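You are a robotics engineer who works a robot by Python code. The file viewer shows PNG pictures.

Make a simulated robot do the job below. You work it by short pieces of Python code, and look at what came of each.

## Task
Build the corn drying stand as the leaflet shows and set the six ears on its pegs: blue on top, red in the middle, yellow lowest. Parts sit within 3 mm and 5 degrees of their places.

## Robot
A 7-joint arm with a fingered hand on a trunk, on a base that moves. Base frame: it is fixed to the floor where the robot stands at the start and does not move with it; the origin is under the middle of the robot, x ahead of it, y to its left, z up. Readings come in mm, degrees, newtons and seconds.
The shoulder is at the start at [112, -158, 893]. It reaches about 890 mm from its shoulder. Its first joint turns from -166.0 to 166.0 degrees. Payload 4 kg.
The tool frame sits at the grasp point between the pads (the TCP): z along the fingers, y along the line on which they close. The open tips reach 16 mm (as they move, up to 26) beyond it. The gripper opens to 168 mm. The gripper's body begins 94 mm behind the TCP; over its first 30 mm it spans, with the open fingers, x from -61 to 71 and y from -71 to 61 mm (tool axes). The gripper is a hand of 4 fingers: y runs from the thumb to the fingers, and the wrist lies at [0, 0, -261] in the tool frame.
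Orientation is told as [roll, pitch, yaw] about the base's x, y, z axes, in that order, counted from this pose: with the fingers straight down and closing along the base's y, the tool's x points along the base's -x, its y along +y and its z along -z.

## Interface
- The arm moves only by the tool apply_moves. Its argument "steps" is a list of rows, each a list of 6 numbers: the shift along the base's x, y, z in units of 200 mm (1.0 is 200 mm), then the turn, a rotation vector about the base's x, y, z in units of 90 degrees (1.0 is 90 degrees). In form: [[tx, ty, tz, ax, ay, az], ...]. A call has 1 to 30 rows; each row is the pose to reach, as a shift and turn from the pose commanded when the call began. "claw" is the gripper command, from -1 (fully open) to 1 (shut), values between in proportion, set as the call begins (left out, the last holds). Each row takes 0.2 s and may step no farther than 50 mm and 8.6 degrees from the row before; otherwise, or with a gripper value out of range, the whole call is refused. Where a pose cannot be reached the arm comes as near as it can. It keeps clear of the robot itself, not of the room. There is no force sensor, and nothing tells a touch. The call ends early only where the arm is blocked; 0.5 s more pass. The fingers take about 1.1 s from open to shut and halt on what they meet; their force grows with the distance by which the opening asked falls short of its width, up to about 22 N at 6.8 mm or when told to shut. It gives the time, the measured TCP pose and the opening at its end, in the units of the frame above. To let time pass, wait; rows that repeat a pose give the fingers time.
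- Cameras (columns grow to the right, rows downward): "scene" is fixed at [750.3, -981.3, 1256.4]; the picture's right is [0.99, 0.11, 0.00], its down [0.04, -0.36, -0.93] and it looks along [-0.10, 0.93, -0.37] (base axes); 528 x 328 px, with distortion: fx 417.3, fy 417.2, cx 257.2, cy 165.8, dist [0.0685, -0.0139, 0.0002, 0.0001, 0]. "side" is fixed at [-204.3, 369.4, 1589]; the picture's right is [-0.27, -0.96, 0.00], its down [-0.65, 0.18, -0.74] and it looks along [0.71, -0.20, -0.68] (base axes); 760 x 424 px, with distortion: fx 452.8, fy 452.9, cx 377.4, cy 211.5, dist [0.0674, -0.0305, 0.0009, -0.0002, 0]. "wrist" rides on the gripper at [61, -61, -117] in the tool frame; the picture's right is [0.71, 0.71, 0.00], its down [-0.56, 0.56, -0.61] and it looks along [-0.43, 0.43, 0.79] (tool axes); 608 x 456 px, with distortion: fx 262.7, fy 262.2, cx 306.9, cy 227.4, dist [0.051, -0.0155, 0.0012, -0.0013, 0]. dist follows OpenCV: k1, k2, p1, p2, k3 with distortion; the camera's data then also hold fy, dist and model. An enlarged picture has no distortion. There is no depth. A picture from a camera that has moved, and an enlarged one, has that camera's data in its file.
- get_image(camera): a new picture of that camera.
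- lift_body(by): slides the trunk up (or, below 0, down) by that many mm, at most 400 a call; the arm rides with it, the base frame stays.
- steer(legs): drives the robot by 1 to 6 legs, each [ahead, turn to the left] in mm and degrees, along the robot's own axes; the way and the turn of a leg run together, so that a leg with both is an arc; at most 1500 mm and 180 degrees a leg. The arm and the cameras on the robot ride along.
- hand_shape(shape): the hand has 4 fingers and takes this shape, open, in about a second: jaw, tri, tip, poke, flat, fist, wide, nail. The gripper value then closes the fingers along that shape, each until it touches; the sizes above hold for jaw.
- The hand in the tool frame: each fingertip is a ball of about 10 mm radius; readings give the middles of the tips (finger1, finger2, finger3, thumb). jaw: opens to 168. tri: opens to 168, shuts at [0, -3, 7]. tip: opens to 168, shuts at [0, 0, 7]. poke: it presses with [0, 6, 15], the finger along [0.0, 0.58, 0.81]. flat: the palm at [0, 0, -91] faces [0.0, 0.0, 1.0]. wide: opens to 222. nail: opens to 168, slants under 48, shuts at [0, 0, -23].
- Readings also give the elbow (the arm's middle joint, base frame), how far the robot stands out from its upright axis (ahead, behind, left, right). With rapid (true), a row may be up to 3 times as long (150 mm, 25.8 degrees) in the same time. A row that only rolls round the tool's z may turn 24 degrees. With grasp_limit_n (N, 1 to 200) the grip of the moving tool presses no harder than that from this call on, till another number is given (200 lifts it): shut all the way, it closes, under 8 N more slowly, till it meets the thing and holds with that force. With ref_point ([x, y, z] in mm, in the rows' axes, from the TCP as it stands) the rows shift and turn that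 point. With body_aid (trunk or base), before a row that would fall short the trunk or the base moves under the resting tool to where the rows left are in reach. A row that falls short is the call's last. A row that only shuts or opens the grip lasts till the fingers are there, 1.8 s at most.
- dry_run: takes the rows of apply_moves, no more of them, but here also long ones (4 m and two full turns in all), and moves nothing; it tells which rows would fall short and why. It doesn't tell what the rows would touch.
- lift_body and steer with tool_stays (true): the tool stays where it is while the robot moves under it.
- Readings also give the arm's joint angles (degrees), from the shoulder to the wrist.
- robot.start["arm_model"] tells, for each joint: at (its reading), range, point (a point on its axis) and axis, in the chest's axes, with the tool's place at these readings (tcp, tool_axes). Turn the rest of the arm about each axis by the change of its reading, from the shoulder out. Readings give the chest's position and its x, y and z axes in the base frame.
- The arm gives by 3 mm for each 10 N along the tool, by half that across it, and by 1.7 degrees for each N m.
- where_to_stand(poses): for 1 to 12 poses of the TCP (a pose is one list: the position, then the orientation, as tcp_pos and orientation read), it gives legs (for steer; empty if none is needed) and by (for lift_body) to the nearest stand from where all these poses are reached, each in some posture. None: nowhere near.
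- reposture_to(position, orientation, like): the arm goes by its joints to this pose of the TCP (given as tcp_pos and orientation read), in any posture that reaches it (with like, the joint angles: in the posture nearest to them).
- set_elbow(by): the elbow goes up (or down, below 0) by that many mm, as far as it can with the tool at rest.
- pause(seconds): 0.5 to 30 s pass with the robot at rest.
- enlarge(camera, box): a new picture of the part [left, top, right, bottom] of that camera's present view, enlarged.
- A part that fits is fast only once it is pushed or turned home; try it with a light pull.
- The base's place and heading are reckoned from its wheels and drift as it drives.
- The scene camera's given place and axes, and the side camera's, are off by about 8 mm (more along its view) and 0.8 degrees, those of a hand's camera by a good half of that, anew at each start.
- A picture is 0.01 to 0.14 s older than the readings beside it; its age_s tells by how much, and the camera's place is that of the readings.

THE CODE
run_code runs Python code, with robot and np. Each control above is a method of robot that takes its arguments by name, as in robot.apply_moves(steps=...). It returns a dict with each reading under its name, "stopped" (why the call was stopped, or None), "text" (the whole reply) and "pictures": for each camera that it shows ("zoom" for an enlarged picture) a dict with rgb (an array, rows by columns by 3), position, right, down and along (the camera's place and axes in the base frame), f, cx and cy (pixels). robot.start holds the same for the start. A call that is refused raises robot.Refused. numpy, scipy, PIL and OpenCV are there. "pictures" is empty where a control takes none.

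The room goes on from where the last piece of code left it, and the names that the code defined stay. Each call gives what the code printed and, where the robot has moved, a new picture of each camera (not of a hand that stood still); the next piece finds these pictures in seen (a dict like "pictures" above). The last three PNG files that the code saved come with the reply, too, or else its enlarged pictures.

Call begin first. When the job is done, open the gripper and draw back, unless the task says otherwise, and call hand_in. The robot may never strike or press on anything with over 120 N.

Request:
begin()

```text
The code runs in /workdir/runs/start0.
t: 0.0
tcp_pos: [275.8, -271.1, 998.8]
orientation: [0.0, 0.0, 0.0]
gripper_width: 167.8
shape: jaw
fingertips: [[93.2, 0.4, 6.8], [0.7, 93.3, 6.8], [-92.2, -0.9, 7.5], [0.5, -93.7, 7.1]]
joint angles: [71.9, -32.4, -26.7, 116.6, -12.7, 90.1, -116.8]
elbow: [43.2, -100.4, 1224.7]
trunk travel left (down, up): [-457.0, 133.0]
robot x, y, heading: [-0.6, 0.8, -0.2]
stands out: [380.0, 255.0, 267.0, 377.0]
chest position: [-0.1, 0.1, 973.3]
chest axes: [[1.0, 0.0, 0.0], [0.0, 1.0, 0.0], [0.0, 0.0, 1.0]]
at 0 s; pictures: scene, wrist, side
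```

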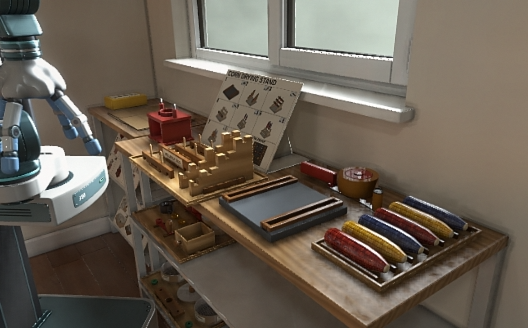

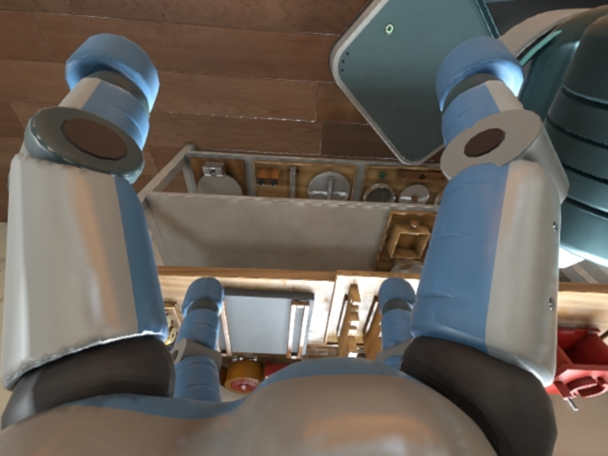

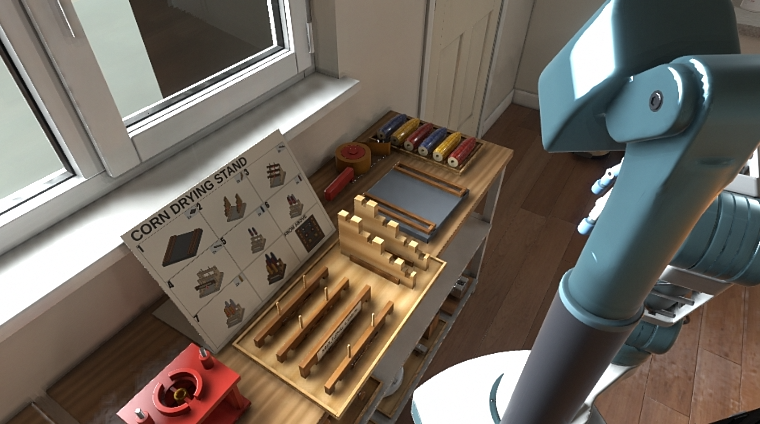

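```python
import numpy as np, cv2
from PIL import Image
print(robot.start.keys())
for k,v in robot.start.items():
    if k not in ('pictures','text'): print(k,v)
for c,p in robot.start['pictures'].items():
    print(c,{k:v for k,v in p.items() if k!='rgb'})
r=robot.enlarge(camera='side',box=[110,120,350,360])
r=robot.enlarge(camera='scene',box=[195,60,315,180])
r=robot.enlarge(camera='side',box=[220,180,460,424])
```

```text
dict_keys(['stopped', 'text', 't', 'tcp_pos', 'orientation', 'gripper_width', 'shape', 'fingertips', 'joint angles', 'elbow', 'trunk travel left (down, up)', 'robot x, y, heading', 'stands out', 'chest position', 'chest axes', 'pictures', 'arm_model'])
stopped None
t 0.0
tcp_pos [275.8, -271.1, 998.8]
orientation [0.0, 0.0, 0.0]
gripper_width 167.8
shape jaw
fingertips [[93.2, 0.4, 6.8], [0.7, 93.3, 6.8], [-92.2, -0.9, 7.5], [0.5, -93.7, 7.1]]
joint angles [71.9, -32.4, -26.7, 116.6, -12.7, 90.1, -116.8]
elbow [43.2, -100.4, 1224.7]
trunk travel left (down, up) [-457.0, 133.0]
robot x, y, heading [-0.6, 0.8, -0.2]
stands out [380.0, 255.0, 267.0, 377.0]
chest position [-0.1, 0.1, 973.3]
chest axes [[1.0, 0.0, 0.0], [0.0, 1.0, 0.0], [0.0, 0.0, 1.0]]
arm_model {'at': [71.91, -32.39, -26.74, 116.63, -12.68, 90.11, -116.84], 'range': [[-164.0, 164.0], [-135.0, 135.0], [-84.0, 118.0], [2.0, 147.0], [-84.0, 84.0], [-115.0, 115.0], [-172.0, 172.0]], 'point': [[60.0, 0.0, -159.7], [111.6, -157.8, -79.7], [111.6, -157.8, 0.1], [45.3, -103.1, 250.5], [208.4, -237.6, 286.8], [275.3, -271.4, 287.0], [275.2, -271.5, 217.0]], 'axis': [[0.0, 0.0, -1.0], [0.0, 0.0, -1.0], [0.6363, 0.7714, 0.0], [0.6363, 0.7714, 0.0], [0.0015, -0.0013, -1.0], [0.4515, 0.8923, -0.0005], [-0.0003, -0.0004, -1.0]], 'slides': [False, False, False, False, False, False, False], 'tcp': [275.2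, -271.5, 26.2], 'tool_axes': [[-1.0, 0.0, 0.0003], [0.0, 1.0, -0.0004], [-0.0003, -0.0004, -1.0]]}
scene {'position': array([ 750.3, -981.3, 1256.4]), 'right': array([0.9942, 0.1077, 0.    ]), 'down': array([ 0.0395, -0.3643, -0.9304]), 'along': array([-0.1002,  0.925 , -0.3664]), 'f': 417.3, 'cx': 257.2, 'cy': 165.8, 'fy': 417.2, 'dist': array([ 0.0685, -0.0139,  0.0002,  0.0001,  0.    ]), 'model': 'radial', 'age_s': 0.075}
wrist {'position': array([ 215.3, -331.4, 1114.9]), 'right': array([-0.708 ,  0.7062,  0.001 ]), 'down': array([0.5579, 0.5583, 0.614 ]), 'along': array([ 0.4331,  0.4353, -0.7893]), 'f': 262.7, 'cx': 306.9, 'cy': 227.4, 'fy': 262.2, 'dist': array([ 0.051 , -0.0155,  0.0012, -0.0013,  0.    ]), 'model': 'radial', 'age_s': 0.042}
side {'position': array([-204.3,  369.4, 1589. ]), 'right': array([-0.2664, -0.9639,  0.    ]), 'down': array([-0.6514,  0.1801, -0.7371]), 'along': array([ 0.7104, -0.1964, -0.6758]), 'f': 452.8, 'cx': 377.4, 'cy': 211.5, 'fy': 452.9, 'dist': array([ 0.0674, -0.0305,  0.0009, -0.0002,  0.    ]), 'model': 'radial', 'age_s': 0.128}
at 0 s; pictures: 002_zoom.png, 003_zoom.png, 004_zoom.png
```

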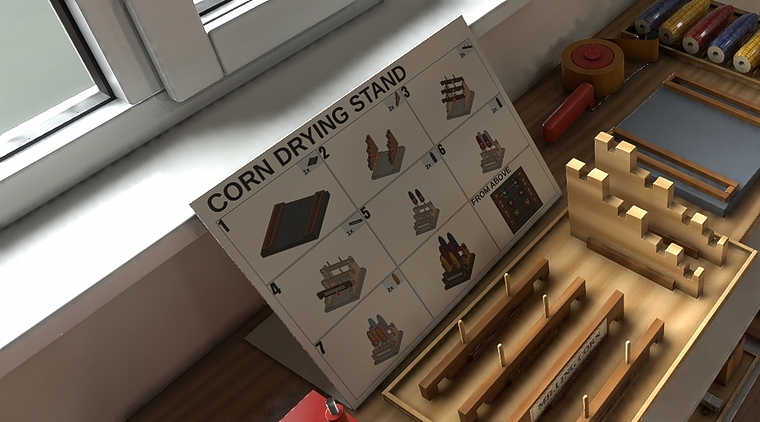

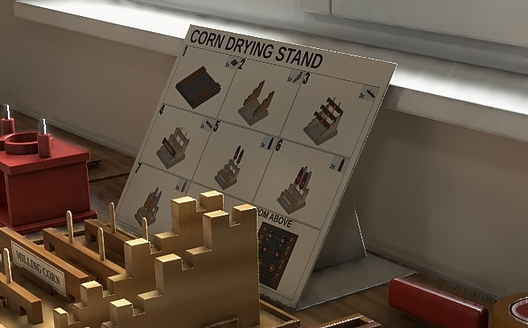

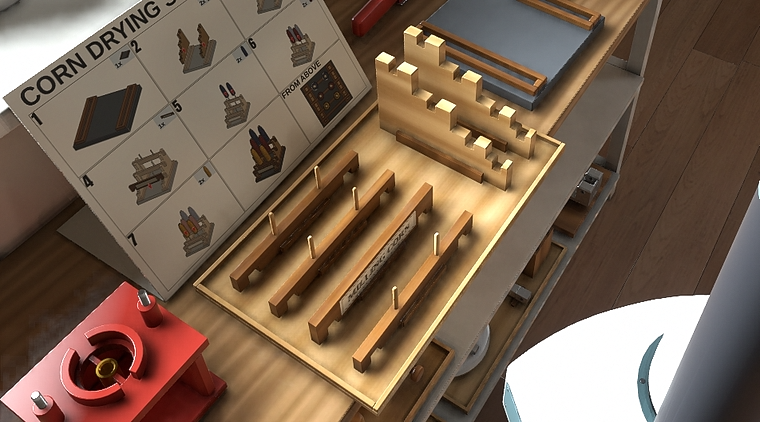

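```python
r=robot.enlarge(camera='side',box=[130,215,240,285])
r=robot.enlarge(camera='side',box=[200,150,327,230])
r=robot.enlarge(camera='side',box=[175,240,300,340])
print({k:v for k,v in r['pictures']['zoom'].items() if k!='rgb'}, r['pictures']['zoom']['rgb'].shape)
```

```text
{'position': array([-204.3,  369.4, 1589. ]), 'right': array([-0.2664, -0.9639,  0.    ]), 'down': array([-0.6514,  0.1801, -0.7371]), 'along': array([ 0.7104, -0.1964, -0.6758]), 'f': 1920.3, 'cx': 966.7, 'cy': -119.1, 'age_s': 0.128} (422, 760, 3)
at 0 s; pictures: 005_zoom.png, 006_zoom.png, 007_zoom.png
```

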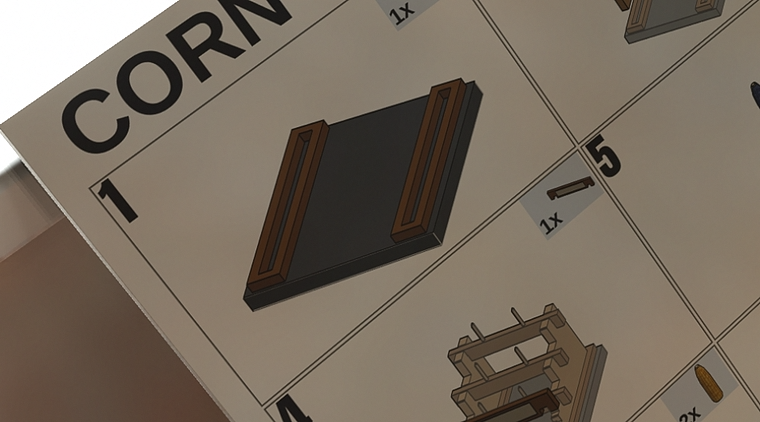

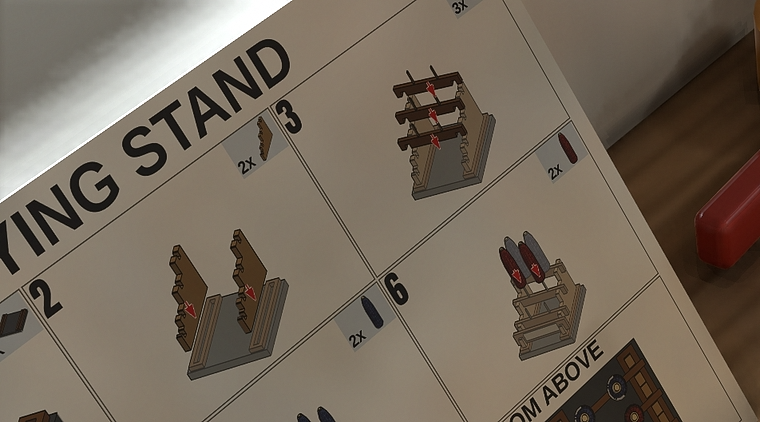

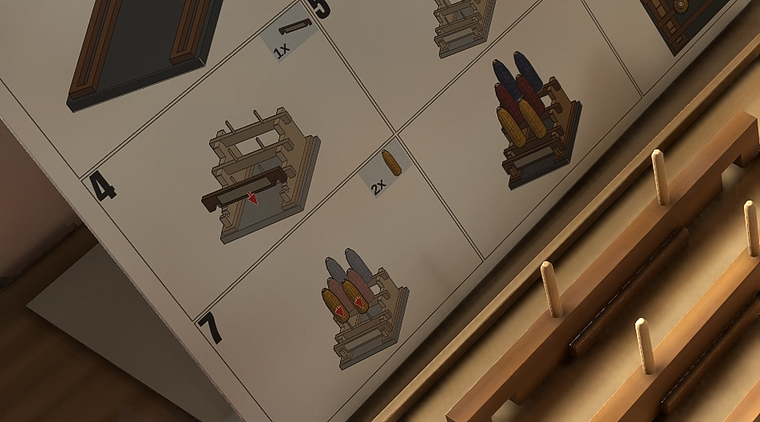

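```python
import numpy as np, cv2, pickle
from scipy.spatial.transform import Rotation as Rot
np.set_printoptions(precision=1,suppress=True,linewidth=150)
def Rcam(p): return np.array([p['right'],p['down'],p['along']],float)
def Kmat(p): return np.array([[p['f'],0,p['cx']],[0,p.get('fy',p['f']),p['cy']],[0,0,1.]])
def ray(p,uv):
    uv=np.array(uv,float).reshape(-1,1,2)
    n=cv2.undistortPoints(uv,Kmat(p),np.array(p.get('dist',np.zeros(5)),float)).reshape(-1,2)
    d=np.c_[n,np.ones(len(n))]@Rcam(p)
    d/=np.linalg.norm(d,axis=1,keepdims=True)
    return d if len(d)>1 else d[0]
def proj(p,X):
    X=np.array(X,float).reshape(-1,3)
    c=(X-p['position'])@Rcam(p).T
    uv,_=cv2.projectPoints(c,np.zeros(3),np.zeros(3),Kmat(p),np.array(p.get('dist',np.zeros(5)),float))
    uv=uv.reshape(-1,2)
    return uv if len(uv)>1 else uv[0]
def onz(p,uv,z):
    d=ray(p,uv); o=np.array(p['position'])
    t=(z-o[2])/d[...,2]
    return o+d*np.asarray(t)[...,None]
def tri(obs):
    A=np.zeros((3,3));b=np.zeros(3);L=[]
    for p,uv in obs:
        d=ray(p,uv);M=np.eye(3)-np.outer(d,d);A+=M;b+=M@p['position'];L.append((M,p['position']))
    X=np.linalg.solve(A,b)
    return X,[round(float(np.linalg.norm(M@(X-o))),1) for M,o in L]
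def save(img,name,s=1):
    im=Image.fromarray(np.ascontiguousarray(img).astype(np.uint8))
    if s!=1: im=im.resize((int(im.width*s),int(im.height*s)),Image.BICUBIC)
    im.save(name)
def zoom(cam,box):
    return robot.enlarge(camera=cam,box=[int(b) for b in box])['pictures']['zoom']
Z={}
Z['sc_base']=zoom('scene',[210,165,355,255])
Z['sd_base']=zoom('side',[335,155,495,245])
Z['sc_ears']=zoom('scene',[305,185,485,300])
```

```text
at 0 s; pictures: 008_zoom.png, 009_zoom.png, 010_zoom.png
```

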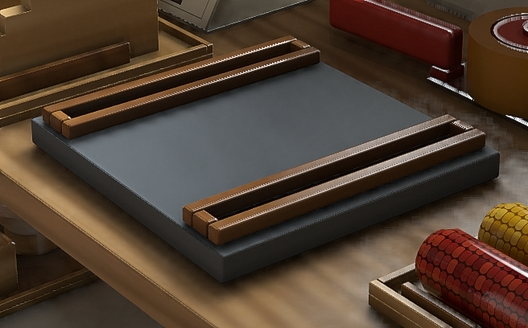

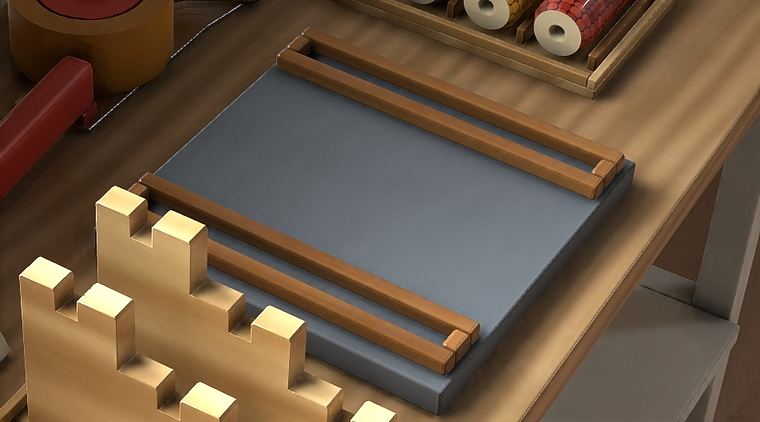

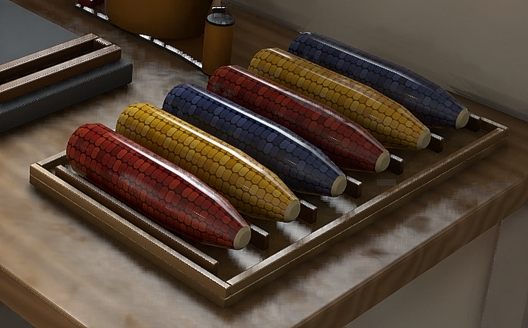

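```python
Z['sc_tray']=zoom('scene',[125,115,275,210])
Z['sd_wall']=zoom('side',[305,190,480,295])
Z['sd_ears']=zoom('side',[370,100,500,175])
```

```text
at 0 s; pictures: 011_zoom.png, 012_zoom.png, 013_zoom.png
```

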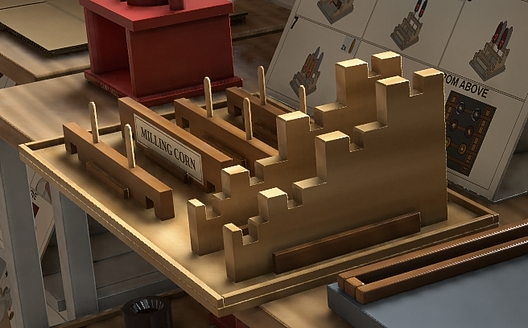

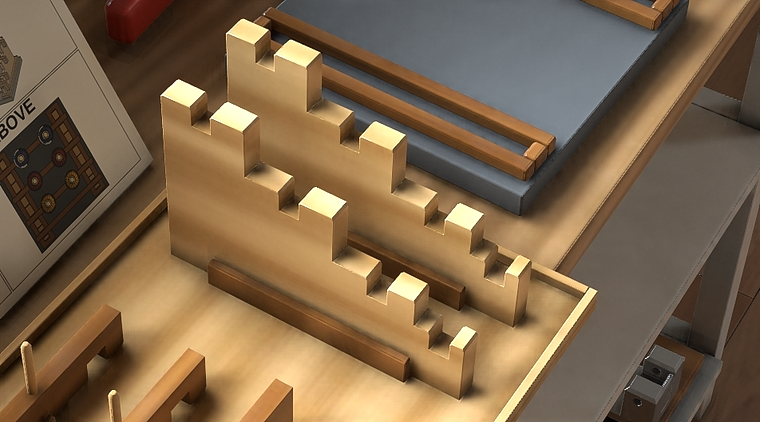

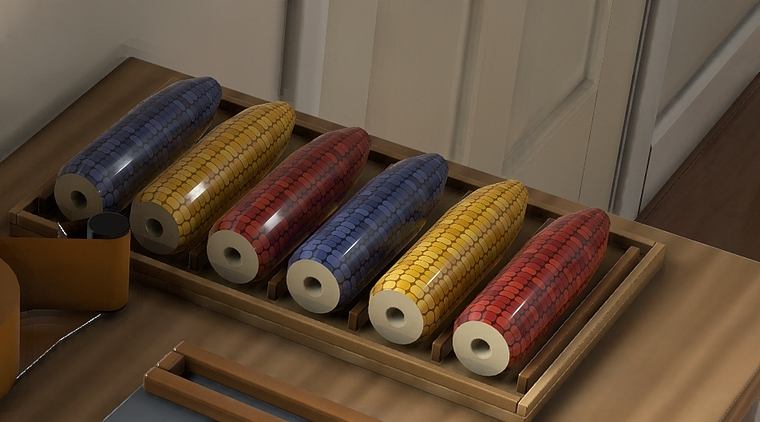

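```python
def T(n,*o):
    X,e=tri([(Z[k],uv) for k,uv in o]); print(n,X,e); return X
A=T('base FL top',('sc_base',(32,120)),('sd_base',(440,391)))
T('base FL bot',('sc_base',(33,142)),('sd_base',(439,414)))
B=T('base FR top',('sc_base',(222,257)),('sd_base',(635,162)))
T('base FR bot',('sc_base',(222,282)),('sd_base',(632,184)))
T('rail R front outer top',('sc_base',(217,230)),('sd_base',(624,157)))
T('rail R back outer top',('sc_base',(485,131)),('sd_base',(308,27)))
T('rail L front outer top',('sc_base',(43,108)),('sd_base',(443,363)))
T('wallA(near base) top back',('sc_tray',(444,73)),('sd_wall',(243,19)))
T('wallA front bottom',('sc_tray',(236,282)),('sd_wall',(525,316)))
T('wallB front bottom',('sc_tray',(198,255)),('sd_wall',(472,389)))
T('wallB top back',('sc_tray',(401,56)),('sd_wall',(178,79)))
T('ear1 tip',('sc_ears',(242,237)),('sd_ears',(598,222)))
T('ear tray corner',('sc_ears',(30,166)),('sd_ears',(526,408)))
T('ear tray corner2',('sc_ears',(226,292)),('sd_ears',(664,246)))
T('tray corner',('sc_tray',(219,301)),('sd_wall',(597,291)))
print(B-A,np.linalg.norm(B-A),np.degrees(np.arctan2((B-A)[1],(B-A)[0])))
```

```text
base FL top [536.   31.3 757.7] [1.1, 1.1]
base FL bot [536.1  30.5 739.6] [0.9, 0.9]
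base FR top [ 691.1 -151.1  756.9] [1.0, 1.0]
base FR bot [ 691.3 -151.7  739.1] [1.1, 1.1]
rail R front outer top [ 686.1 -139.3  768.5] [2.0, 2.0]
rail R back outer top [862.9   6.8 773.1] [5.0, 5.0]
rail L front outer top [545.2  27.4 769.7] [0.8, 0.8]
wallA(near base) top back [608.1 192.8 884. ] [1.3, 1.3]
wallA front bottom [453.6  58.6 743.4] [0.3, 0.3]
wallB front bottom [408.7 107.3 743.6] [1.0, 1.0]
wallB top back [564.6 241.3 884.1] [0.1, 0.1]
ear1 tip [ 922.9 -265.7  763.6] [5.8, 5.8]
ear tray corner [ 781.8 -163.3  750. ] [2.8, 2.8]
ear tray corner2 [ 908.8 -304.2  747.5] [4.2, 4.2]
tray corner [453.6  11.8 750.2] [1.7, 1.7]
[ 155.1 -182.3   -0.8] 239.36888675835368 -49.61519088869803
at 0 s; pictures: none, as the robot has not moved
```

```python
ang=np.radians(-49.6)
ea=np.array([np.cos(ang),np.sin(ang),0]);eb=np.array([-np.sin(ang),np.cos(ang),0]);ez=np.array([0,0,1.])
O=np.array([536.,31.3,0]);RT=np.array([ea,eb,ez]).T
def W(a,b=None,z=None):
    p=np.array(a,float) if b is None else np.array([a,b,z],float)
    return O+p@RT.T
def TT(X): return (np.array(X,float)-O)@RT
def ortho(p,a0,a1,b0,b1,z,s=1.0,grid=50):
    aa,bb=np.meshgrid(np.arange(a0,a1,1/s),np.arange(b1,b0,-1/s))
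    X=W(np.stack([aa,bb,np.full_like(aa,z)],-1).reshape(-1,3))
    uv=proj(p,X).astype(np.float32).reshape(aa.shape+(2,))
    im=cv2.remap(p['rgb'],uv[...,0],uv[...,1],cv2.INTER_CUBIC)
    im=np.ascontiguousarray(im)
    if grid:
        ov=im.copy()
        for a in np.arange(np.ceil(a0/grid)*grid,a1,grid):
            x=int(round((a-a0)*s)); cv2.line(ov,(x,0),(x,im.shape[0]),(0,255,0),1); cv2.putText(im,str(int(a)),(x+2,12),0,0.4,(255,255,0),1);cv2.putText(ov,str(int(a)),(x+2,12),0,0.4,(255,255,0),1)
        for b in np.arange(np.ceil(b0/grid)*grid,b1,grid):
            y=int(round((b1-b)*s)); cv2.line(ov,(0,y),(im.shape[1],y),(0,255,0),1); cv2.putText(im,str(int(b)),(2,y-2),0,0.4,(255,255,0),1);cv2.putText(ov,str(int(b)),(2,y-2),0,0.4,(255,255,0),1)
        im=cv2.addWeighted(im,0.7,ov,0.3,0)
    return im
P0=robot.start['pictures']
save(ortho(P0['side'],-750,600,-200,550,745,1.0),'o1.png')
save(ortho(P0['scene'],-750,600,-200,550,745,1.0),'o2.png')
print(TT([0,0,0]))
```

```text
[-323.6 -428.5    0. ]
at 0 s; pictures: o1.png, o2.png
```

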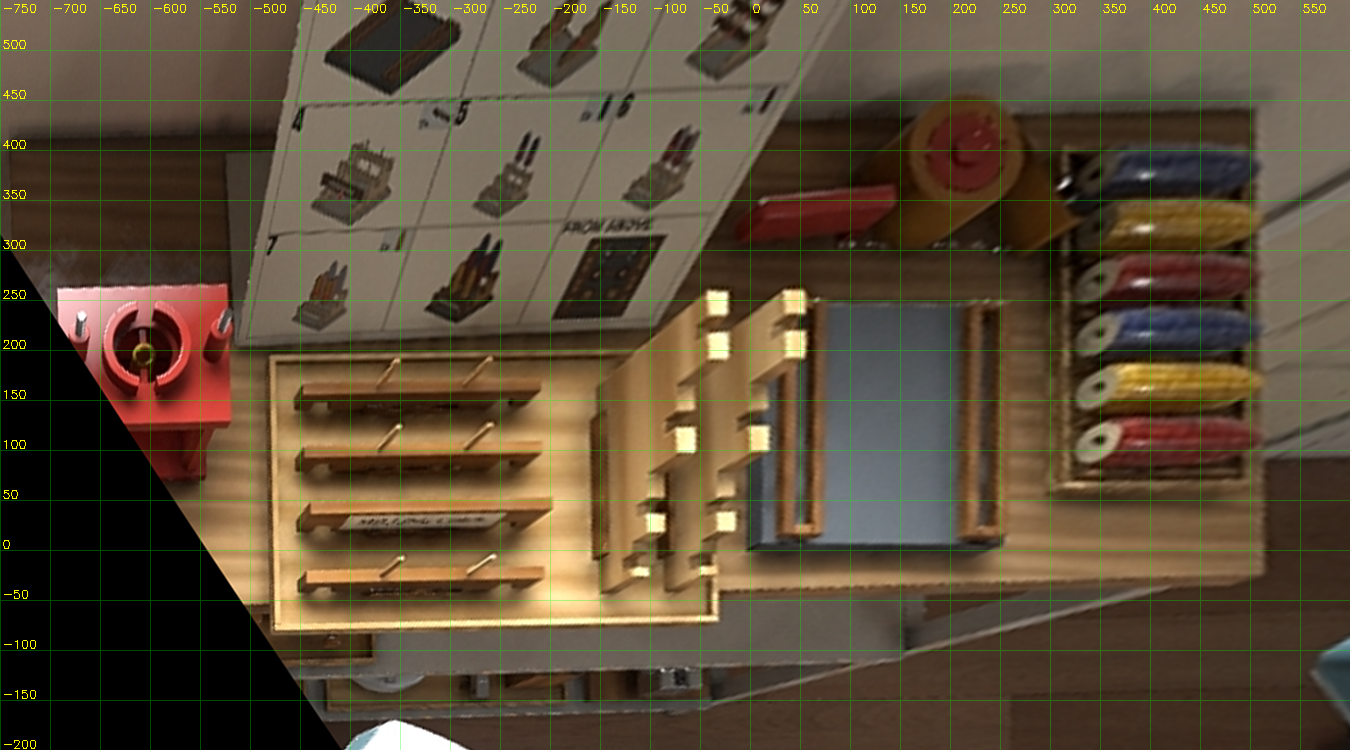

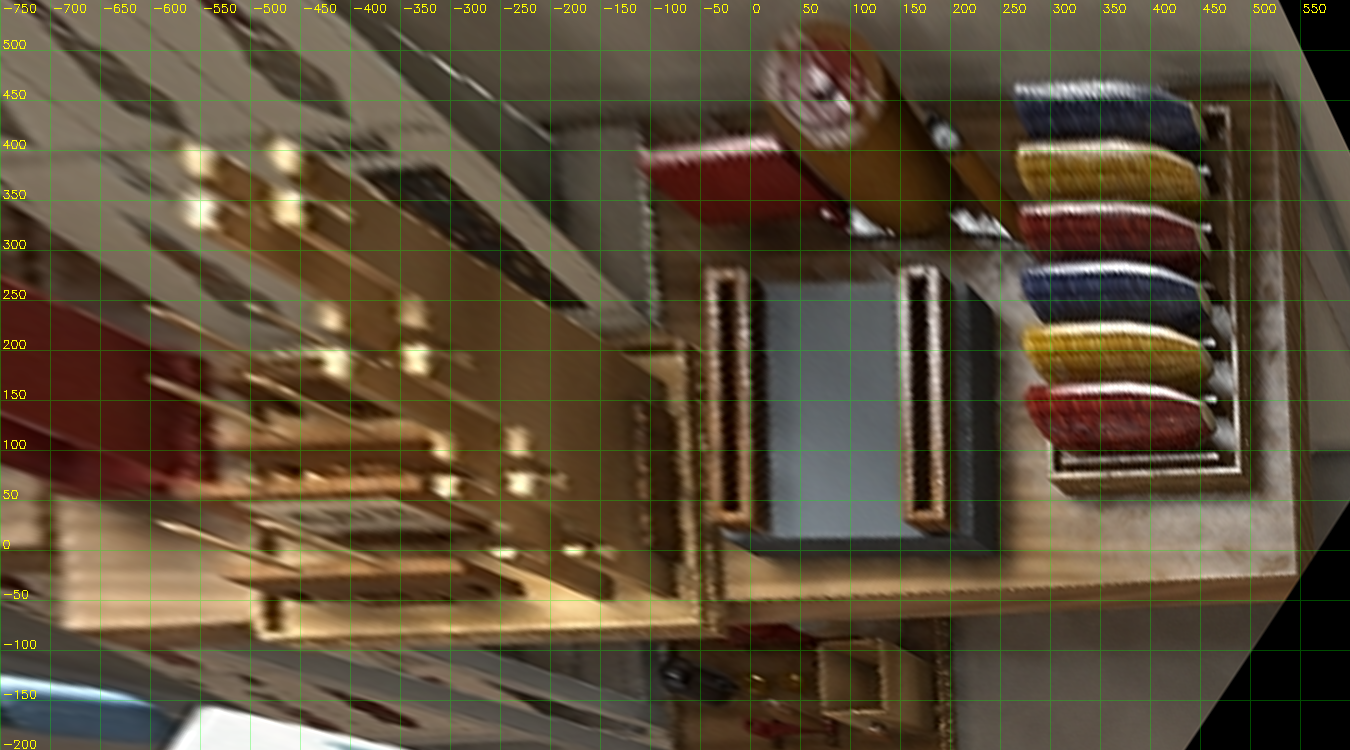

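```python
def hold(claw,n=1,**k): return robot.apply_moves(steps=[[0]*6]*n,claw=claw,**k)
for sh in ['jaw','tri','tip','nail']:
    r=robot.hand_shape(shape=sh)
    print(sh,r['gripper_width'],r['fingertips'])
    for c in [-0.5,0,0.4,0.7,0.85,1]:
        r=hold(c)
        print('  ',c,r['gripper_width'],r['fingertips'])
        if c==0.4: Z['hand_'+sh]=r['pictures']
save(np.hstack([Z['hand_jaw']['wrist']['rgb'],Z['hand_tri']['wrist']['rgb']]),'h1.png')
save(np.hstack([Z['hand_tip']['wrist']['rgb'],Z['hand_nail']['wrist']['rgb']]),'h2.png')
save(np.hstack([Z['hand_'+s]['scene']['rgb'][:220,:150] for s in ['jaw','tri','tip','nail']]),'h3.png',2.2)
print(r['text'])
```

```text
jaw 167.8 [[93.2, 0.4, 6.8], [0.7, 93.3, 6.8], [-92.2, -0.9, 7.5], [0.5, -93.7, 7.1]]
   -0.5 125.0 [[72.6, 0.3, 6.7], [-0.8, 72.0, 7.6], [-72.3, -0.6, 7.3], [-0.7, -72.4, 6.4]]
   0 82.8 [[49.9, -0.2, 6.5], [0.1, 50.4, 5.4], [-50.1, 0.3, 5.8], [0.5, -52.0, 5.4]]
   0.4 49.9 [[29.4, -0.1, 4.8], [0.1, 30.1, 5.3], [-29.2, -0.5, 4.8], [0.1, -33.3, 6.1]]
   0.7 24.6 [[19.9, -0.9, 6.3], [0.2, 20.1, 6.3], [-20.5, 0.6, 6.0], [0.6, -20.4, 6.3]]
   0.85 14.1 [[10.1, -0.1, 3.1], [0.1, 10.5, 4.2], [-10.1, 0.7, 2.9], [0.3, -11.7, 4.3]]
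   1 0.0 [[9.0, -0.1, 6.9], [0.1, 10.2, 7.3], [-8.8, 0.3, 7.2], [-0.1, -9.7, 6.7]]
tri 166.4 [[86.0, 0.7, 8.9], [0.3, 85.7, 10.4], [-85.2, -0.6, 9.2], [0.0, -85.9, 8.7]]
   -0.5 123.2 [[71.1, -0.5, 7.0], [-0.4, 71.3, 6.7], [-70.9, -0.3, 7.1], [0.4, -72.6, 7.0]]
   0 82.0 [[49.4, 0.4, 6.7], [-0.4, 50.9, 5.5], [-48.3, 0.1, 5.8], [0.0, -49.5, 7.0]]
   0.4 48.8 [[32.9, -0.1, 5.8], [-0.2, 31.7, 6.2], [-32.6, -0.7, 6.5], [0.6, -33.2, 5.6]]
   0.7 23.7 [[21.1, 0.9, 6.2], [0.4, 21.0, 6.5], [-20.7, 0.7, 7.0], [0.3, -21.6, 7.5]]
   0.85 15.0 [[11.3, 0.4, 3.9], [-0.2, 11.1, 4.1], [-11.1, -0.8, 3.8], [0.0, -12.0, 4.8]]
   1 0.0 [[10.3, 0.3, 7.6], [-0.2, 9.7, 8.5], [-10.0, 0.0, 7.5], [0.3, -8.5, 7.3]]
tip 168.3 [[119.8, -0.3, -9.6], [-0.5, 85.0, 9.8], [-119.8, 0.5, -9.3], [0.5, -88.4, 9.0]]
   -0.5 125.4 [[124.0, 0.2, -12.2], [-0.3, 70.7, 7.6], [-124.9, -0.1, -12.4], [0.0, -71.9, 7.1]]
   0 82.0 [[124.0, 0.3, -13.1], [-0.3, 49.3, 6.2], [-124.0, 0.4, -12.6], [-0.2, -51.1, 5.6]]
   0.4 47.2 [[122.6, -0.4, -11.4], [0.0, 27.3, 4.8], [-121.7, -0.3, -11.4], [0.1, -31.7, 4.7]]
   0.7 25.9 [[123.7, 0.1, -11.8], [0.0, 18.8, 5.9], [-123.2, 0.6, -12.3], [-0.5, -21.6, 5.7]]
   0.85 14.1 [[121.7, -0.2, -11.5], [0.3, 9.6, 3.1], [-121.9, -0.2, -10.9], [-0.7, -11.7, 3.8]]
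   1 0.0 [[119.3, 0.3, -10.2], [-0.1, 6.5, 5.3], [-119.8, 0.3, -9.9], [-0.1, -5.8, 6.0]]
nail 167.6 [[123.7, -0.1, -11.9], [-0.3, 84.8, 10.1], [-123.4, -1.0, -11.9], [0.5, -88.0, 8.5]]
   -0.5 125.2 [[124.9, 0.4, -13.1], [-0.1, 71.8, 6.9], [-123.6, -0.3, -13.0], [-0.5, -71.6, 7.1]]
   0 83.1 [[124.9, 0.4, -13.1], [0.2, 50.8, 6.3], [-123.6, -0.3, -13.0], [-0.1, -50.9, 6.3]]
   0.4 50.7 [[124.9, 0.4, -13.1], [-0.4, 34.2, -19.6], [-123.6, -0.3, -13.0], [0.3, -34.8, -20.2]]
   0.7 24.7 [[123.2, 0.2, -11.4], [0.0, 22.2, -24.2], [-123.3, -0.1, -12.1], [0.3, -21.8, -23.6]]
   0.85 12.8 [[124.3, -0.2, -12.5], [-0.6, 14.7, -24.5], [-123.2, -0.6, -11.9], [-0.2, -15.4, -24.0]]
   1 0.0 [[124.3, -0.2, -12.5], [0.3, 7.6, -22.9], [-123.2, -0.6, -11.9], [0.5, -6.7, -23.0]]
Traceback (most recent call last):
  File "code7", line 10, in <module>
    save(np.hstack([Z['hand_jaw']['wrist']['rgb'],Z['hand_tri']['wrist']['rgb']]),'h1.png')
                    ~~~~~~~~~~~~~^^^^^^^^^
KeyError: 'wrist'
at 33 s; pictures: scene, wrist, side
```

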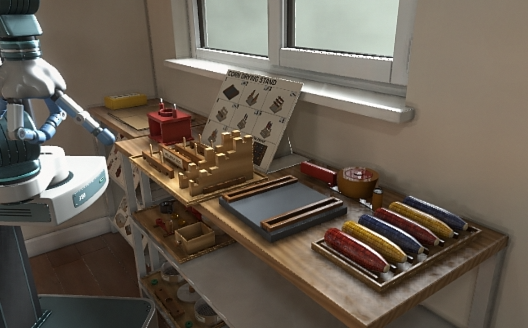

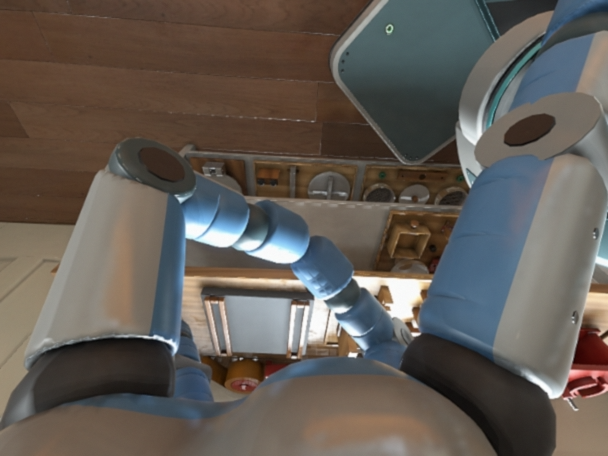

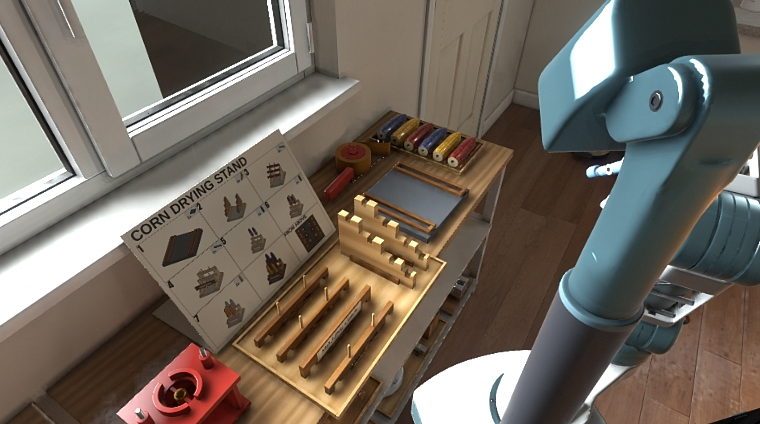

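```python
r=robot.hand_shape(shape='jaw')
pw=robot.get_image(camera='wrist')['pictures']['wrist']
for z in [0,150,200,250,300,350]:
    print(z,[onz(pw,uv,z)[:2] for uv in [(410,162),(333,60),(375,3),(440,145)]], 'scene',[onz(P0['scene'],uv,z)[:2] for uv in [(158,305),(140,297),(40,297)]])
for z in [0,100,200,400]:
    print('shelf',z,[TT(onz(pw,uv,z))[:2] for uv in [(188,147),(300,158),(390,165)]])
print('table edge',[TT(onz(pw,uv,739))[:2] for uv in [(190,268),(300,272),(570,285)]])
r=robot.enlarge(camera='wrist',box=[130,0,520,292])
r=robot.enlarge(camera='scene',box=[0,150,290,328])
```

```text
0 [array([238.1, 346.5]), array([ 227.4, -185.6]), array([  34. , -204.1]), array([108., 369.])] scene [array([151.5, 472.9]), array([ 52.8, 517. ]), array([-393.8,  478.6])]
150 [array([235.1, 255.3]), array([ 225.8, -205.2]), array([  58.4, -221.2]), array([122.5, 274.8])] scene [array([223. , 299.3]), array([136.1, 338.1]), array([-257.2,  304.3])]
200 [array([234. , 224.9]), array([ 225.3, -211.7]), array([  66.5, -226.9]), array([127.3, 243.4])] scene [array([246.8, 241.4]), array([163.8, 278.5]), array([-211.7,  246.2])]
250 [array([233. , 194.5]), array([ 224.7, -218.3]), array([  74.6, -232.7]), array([132.1, 212. ])] scene [array([270.7, 183.5]), array([191.6, 218.9]), array([-166.2,  188.1])]
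300 [array([232. , 164.1]), array([ 224.2, -224.8]), array([  82.8, -238.4]), array([136.9, 180.6])] scene [array([294.5, 125.7]), array([219.3, 159.2]), array([-120.6,  130. ])]
350 [array([231. , 133.7]), array([ 223.6, -231.3]), array([  90.9, -244.1]), array([141.7, 149.2])] scene [array([318.3,  67.8]), array([247.1,  99.6]), array([-75.1,  71.9])]
shelf 0 [array([540.3, -10.7]), array([59. , -3.1]), array([-348.5,   -1.9])]
shelf 100 [array([498. , -52.7]), array([ 59.8, -45.8]), array([-311.1,  -44.7])]
shelf 200 [array([455.7, -94.8]), array([ 60.7, -88.5]), array([-273.7,  -87.5])]
shelf 400 [array([ 371. , -178.8]), array([  62.3, -173.9]), array([-198.9, -173.2])]
table edge [array([272.3, -64.5]), array([ 48.9, -69.1]), array([-520.6,  -80.1])]
at 34 s; pictures: scene, wrist, side, 045_zoom.png, 046_zoom.png
```

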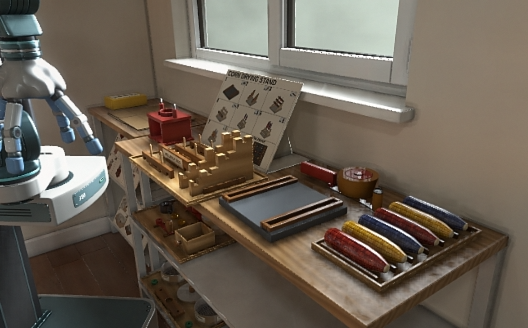

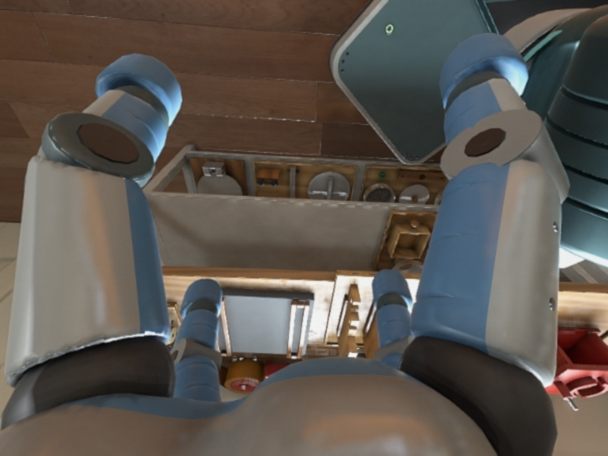

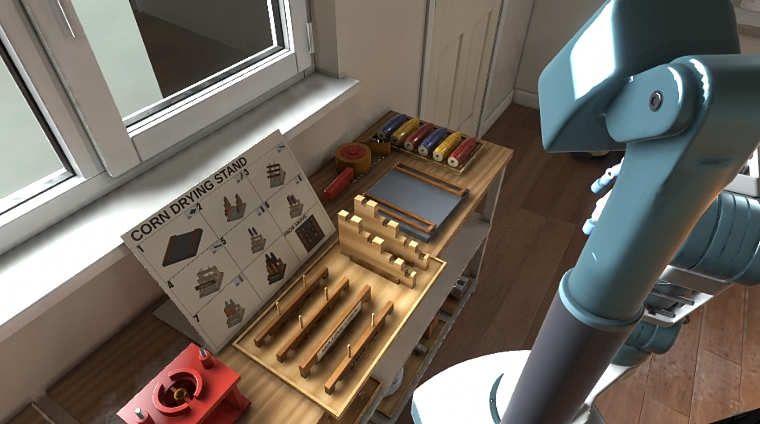

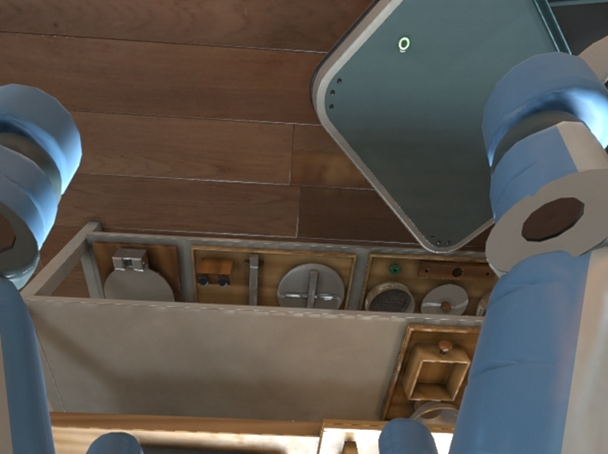

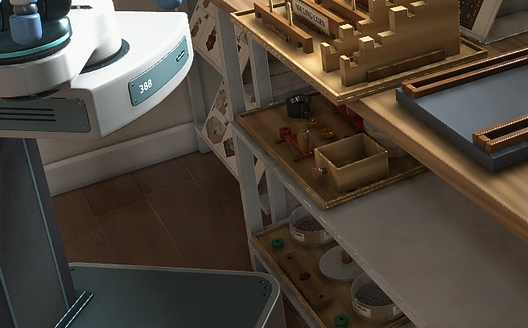

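```python
R0=np.diag([-1.,1,-1])
def o2R(o): return Rot.from_euler('xyz',o,degrees=True).as_matrix()@R0
def R2o(R): return Rot.from_matrix(R@R0.T).as_euler('xyz',degrees=True)
def rot(axis,deg): return Rot.from_rotvec(np.array(axis,float)/np.linalg.norm(axis)*np.radians(deg)).as_matrix()
Rd=o2R([0,0,-4.6])
def pose(p,R): return [float(x) for x in list(p)+list(R2o(R))]
r=robot.lift_body(by=90); print(r['text'])
railP=[pose(W(-340,b,765),Rd) for b in (-35,152)]+[pose(W(-140,85,820),Rd),pose(W(215,140,830),Rd),pose(W(120,200,880),Rd),pose(W(120,30,800),Rd)]
print(robot.where_to_stand(poses=railP)['text'])
earP=[pose(W(390,b,765),Rd) for b in (105,380)]
print(robot.where_to_stand(poses=railP+earP)['text'])
```

```text
t: 35.9
tcp_pos: [275.4, -271.7, 1090.2]
orientation: [0.0, 0.0, 0.0]
gripper_width: 167.9
shape: jaw
fingertips: [[93.9, 0.3, 7.2], [-0.8, 93.4, 6.4], [-94.3, -0.7, 6.7], [0.2, -94.4, 6.6]]
joint angles: [70.6, -33.3, -27.5, 117.2, -4.0, 90.3, -123.2]
elbow: [48.0, -102.9, 1313.0]
trunk travel left (down, up): [-547.0, 43.0]
robot x, y, heading: [-0.6, 0.8, -0.2]
stands out: [381.0, 255.0, 267.0, 377.0]
chest position: [0.5, -0.7, 1063.7]
chest axes: [[1.0, 0.0, 0.0001], [0.0, 1.0, 0.0001], [-0.0001, -0.0001, 1.0]]
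legs: [[0.0, -45.0], [212.1, 0.0], [0.0, 105.0]]
by: 0.0
legs: None
by: None
at 36 s; pictures: scene, wrist, side
```

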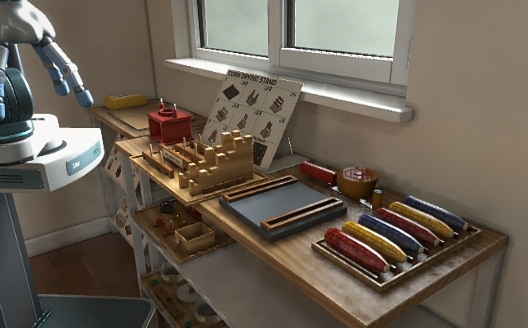

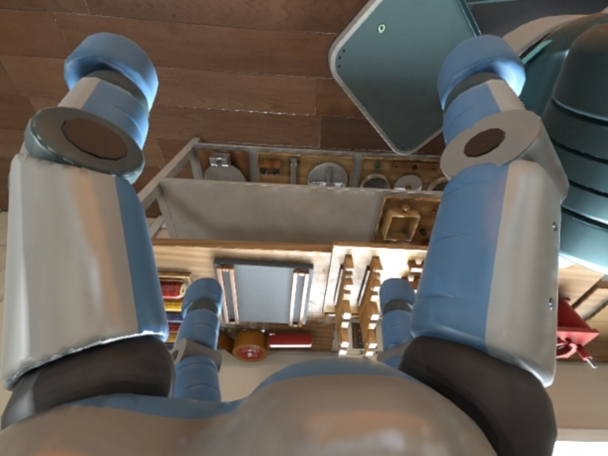

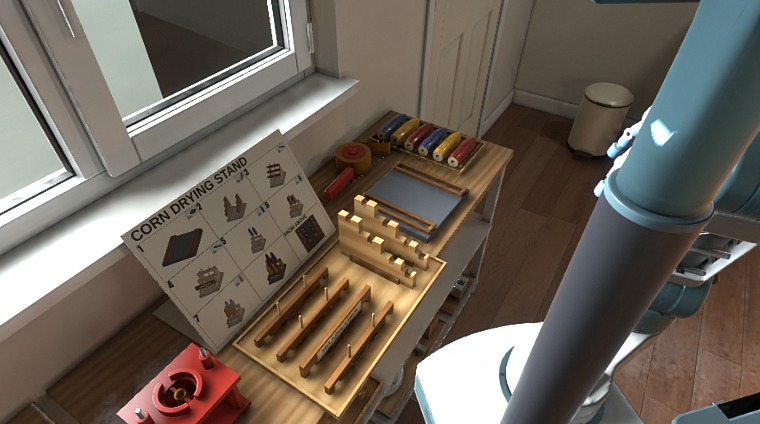

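```python
from scipy.optimize import least_squares
AM=robot.start['arm_model']
q0=np.array(AM['at']);JP=np.array(AM['point']);JA=np.array(AM['axis']);JA/=np.linalg.norm(JA,axis=1,keepdims=True)
RNG=np.array(AM['range']);TCP0=np.array(AM['tcp']);TA0=np.array(AM['tool_axes']).T
def fk(q,full=False):
    R=np.eye(3);t=np.zeros(3);pts=[]
    for i in range(7):
        pts.append(R@JP[i]+t)
        Ri=Rot.from_rotvec(JA[i]*np.radians(q[i]-q0[i])).as_matrix()
        t=R@(JP[i]-Ri@JP[i])+t;R=R@Ri
    return (R@TCP0+t,R@TA0,np.array(pts)) if full else (R@TCP0+t,R@TA0)
def ik(p,R,qi,w=0.02):
    mid=RNG.mean(1);half=(RNG[:,1]-RNG[:,0])/2
    def f(q):
        pp,RR=fk(q)
        return np.r_[pp-p,Rot.from_matrix(RR@R.T).as_rotvec()*300,w*30*((q-mid)/half)**3]
    s=least_squares(f,np.clip(qi,RNG[:,0]+1,RNG[:,1]-1),bounds=(RNG[:,0],RNG[:,1]),max_nfev=60)
    return s.x,np.linalg.norm(s.fun[:6])
def tochest(p,R,stand,zc):
    c=W(stand[0],stand[1],zc);Rc=rot(ez,stand[2]-49.6)
    return Rc.T@(p-c),Rc.T@R
print(fk(r['joint angles'])[0]+r['chest position'],r['tcp_pos'])
for stand in [(-100,-370,90),(-150,-370,90),(-60,-370,90)]:
    print(stand)
    for P in railP:
        p,R=tochest(np.array(P[:3]),o2R(P[3:]),stand,1063)
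        q,e=ik(p,R,q0); print('  ',TT(P[:3]),q,round(e,1))
```

```text
[ 275.4 -272.4 1089.7] [275.4, -271.7, 1090.2]
(-100, -370, 90)
   [-340.  -35.  765.] [ 22.2 -90.4  31.7 122.3  -0.   26.   23.2] 0.0
   [-340.  152.  765.] [-12.6 -21.5  36.4 112.7  -0.   30.9 -10.8] 0.0
   [-140.   85.  820.] [ 54.4 -84.8  24.8 117.6  -0.   37.5 -14.6] 0.0
   [215. 140. 830.] [ 51.5 -23.4  31.1 104.3  -0.   44.7 -73.1] 0.0
   [120. 200. 880.] [ 32.  -12.3  24.8 102.6  -0.   52.6 -64.7] 0.0
   [120.  30. 800.] [ 83.8 -74.1  25.3 122.8  -0.   31.9 -54.7] 0.0
(-150, -370, 90)
   [-340.  -35.  765.] [ 35.7 -99.7  30.8 124.1  -0.   25.1  19. ] 0.0
   [-340.  152.  765.] [  8.6 -44.4  37.  111.4  -0.   31.6  -9.2] 0.0
   [-140.   85.  820.] [ 61.6 -84.8  24.5 118.1  -0.   37.3 -21.7] 0.0
   [215. 140. 830.] [ 52.  -18.   35.6  96.3  -0.   48.1 -79. ] 0.0
   [120. 200. 880.] [ 34.1  -8.6  28.7  96.4  -0.   54.9 -70.4] 0.0
   [120.  30. 800.] [ 84.4 -66.5  27.3 119.2  -0.   33.5 -62.9] 0.0
(-60, -370, 90)
   [-340.  -35.  765.] [ 11.5 -81.8  32.5 120.7  -0.   26.8  25.3] 0.0
   [-340.  152.  765.] [-22.8 -12.1  38.3 108.7  -0.   32.9 -10.1] 0.0
   [-140.   85.  820.] [ 47.8 -83.4  25.3 116.9  -0.   37.8  -9.4] 0.0
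   [215. 140. 830.] [ 36.6  -7.5  26.  113.   -0.   41.  -74.1] 0.0
   [120. 200. 880.] [ 28.4 -12.8  22.1 106.7  -0.   51.1 -60.5] 0.0
   [120.  30. 800.] [ 87.9 -85.5  26.4 120.8  -0.   32.8 -47.4] 0.0
at 36 s; pictures: none, as the robot has not moved
```

```python
class S: pass
st=S()
def upd(r,reset=False):
    st.r=r;st.p=np.array(r['tcp_pos']);st.R=o2R(r['orientation'])
    if reset: st.cp=st.p.copy();st.cR=st.R.copy()
    if r.get('stopped'): print('STOPPED:',r['stopped'])
    return r
upd(r,True)
def path_rows(wps,v=40,w=7,ease=True):
    # wps: list of (p,R) absolute; returns list of absolute poses
    out=[];p0,Ra=st.cp,st.cR
    for p1,Rb in wps:
        rv=Rot.from_matrix(Rb@Ra.T).as_rotvec()
        n=max(np.linalg.norm(p1-p0)/v,np.degrees(np.linalg.norm(rv))/w)
        if ease and n>1.5:
            n=int(np.ceil(n))+2
            sp=np.ones(n);sp[0]=sp[-1]=0.33;sp[1]=sp[-2]=0.67
            ss=np.cumsum(sp)/sp.sum()
        else:
            n=max(1,int(np.ceil(n)));ss=np.arange(1,n+1)/n
        for s in ss: out.append((p0+(p1-p0)*s,Rot.from_rotvec(rv*s).as_matrix()@Ra))
        p0,Ra=p1,Rb
    return out
def rows_of(poses):
    return [[float(x) for x in np.r_[(p-st.cp)/200,Rot.from_matrix(R@st.cR.T).as_rotvec()/(np.pi/2)]] for p,R in poses]
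def run(poses,**k):
    for i in range(0,len(poses),30):
        ch=poses[i:i+30]
        r=robot.apply_moves(steps=rows_of(ch),**k)
        st.cp,st.cR=ch[-1][0].copy(),ch[-1][1].copy()
        upd(r)
        e=np.linalg.norm(st.p-st.cp);ea_=np.degrees(np.linalg.norm(Rot.from_matrix(st.R@st.cR.T).as_rotvec()))
        if r['stopped'] or e>8 or ea_>4:
            print('!! off by',round(e,1),round(ea_,1),r['text']);upd(r,True);raise RuntimeError('move fell short')
    return r
def go(p=None,R=None,v=40,w=7,**k):
    p=st.cp if p is None else np.array(p,float);R=st.cR if R is None else R
    return run(path_rows([(p,R)],v,w),**k)
def info():
    print('tcpT',TT(st.p),'err',(st.p-st.cp)@RT,'rot err',np.degrees(Rot.from_matrix(st.R@st.cR.T).as_rotvec())@RT,'w',st.r['gripper_width'],'q',st.r['joint angles'],'chest z',st.r['chest position'][2])
go([360,-60,1090],o2R([0,0,-20]));info();print(st.r['stands out'])
r=upd(robot.steer(legs=[[0,-49.4],[224,0],[0,90],[52,0]]),True);print(r['text']);print(TT(r['robot x, y, heading'][:2]+[0]))
```

```text
tcpT [ -46.2 -193.3 1088. ] err [-1.7 -0.1 -2. ] rot err [-0.2 -0.  -0.1] w 167.9 q [33.1, -43.4, -34.9, 122.3, -2.1, 92.9, -57.4] chest z 1063.3
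[461.0, 255.0, 267.0, 267.0]
t: 46.4
tcp_pos: [503.8, 44.1, 1087.7]
orientation: [-0.2, 0.1, 19.0]
gripper_width: 167.9
shape: jaw
fingertips: [[93.9, 0.3, 7.2], [-0.8, 93.4, 6.4], [-94.3, -0.7, 6.7], [0.2, -94.4, 6.6]]
joint angles: [33.1, -42.9, -34.8, 122.3, -3.5, 92.7, -56.8]
elbow: [316.8, -172.1, 1299.5]
trunk travel left (down, up): [-548.0, 42.0]
robot x, y, heading: [184.3, -134.1, 38.9]
stands out: [463.0, 260.0, 267.0, 267.0]
chest position: [184.8, -136.6, 1063.5]
chest axes: [[0.7772, 0.6293, -0.0006], [-0.6293, 0.7772, 0.0], [0.0005, 0.0004, 1.0]]
[-102. -375.    0.]
at 46 s; pictures: scene, wrist, side
```

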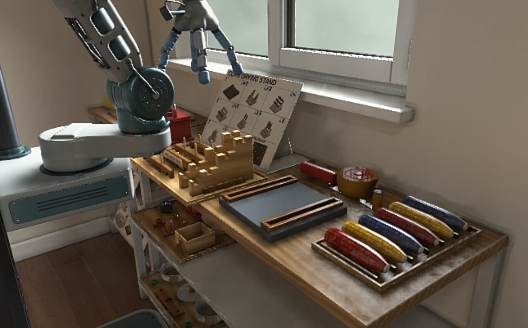

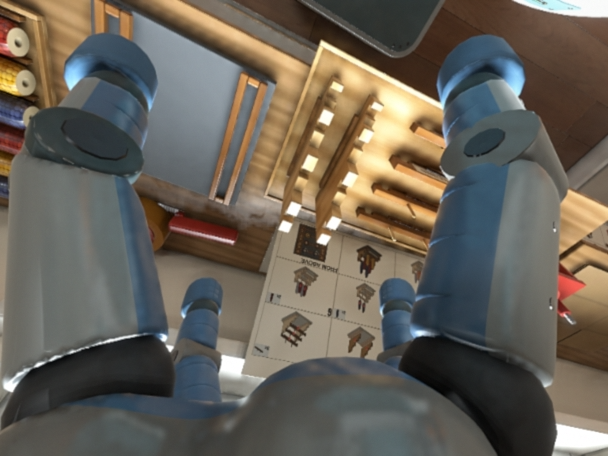

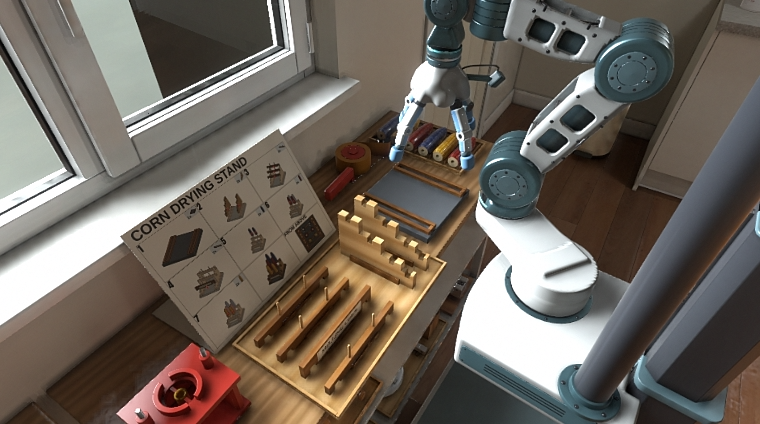

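```python
go(W(120,60,980),Rd,claw=0.5);info()
def snap(cam): return robot.get_image(camera=cam)['pictures'][cam]
def zoomat(cam,X,half,p=None):
    p=p or (P0[cam] if cam!='wrist' else snap('wrist'))
    u,v=proj(p,X);H,Wd=p['rgb'].shape[:2]
    hx=half*Wd/H
    u=min(max(u,hx),Wd-hx);v=min(max(v,half),H-half)
    return zoom(cam,[round(u-hx),round(v-half),round(u+hx),round(v+half)])
print(st.r['fingertips'])
Z['h_sc']=zoomat('scene',st.p+[0,0,60],42)
Z['h_sd']=zoomat('side',st.p+[0,0,60],42)
```

```text
tcpT [120.2  58.2 979.4] err [ 0.2 -1.8 -0.6] rot err [-0.   0.3 -0. ] w 44.3 q [48.6, -30.8, -6.3, 120.9, -0.6, 65.4, -63.6] chest z 1062.5
[[33.3, 0.1, 7.0], [0.0, 31.7, 6.6], [-32.1, -0.2, 7.2], [-0.4, -31.1, 7.3]]
at 48 s; pictures: scene, wrist, side, 056_zoom.png, 057_zoom.png
```

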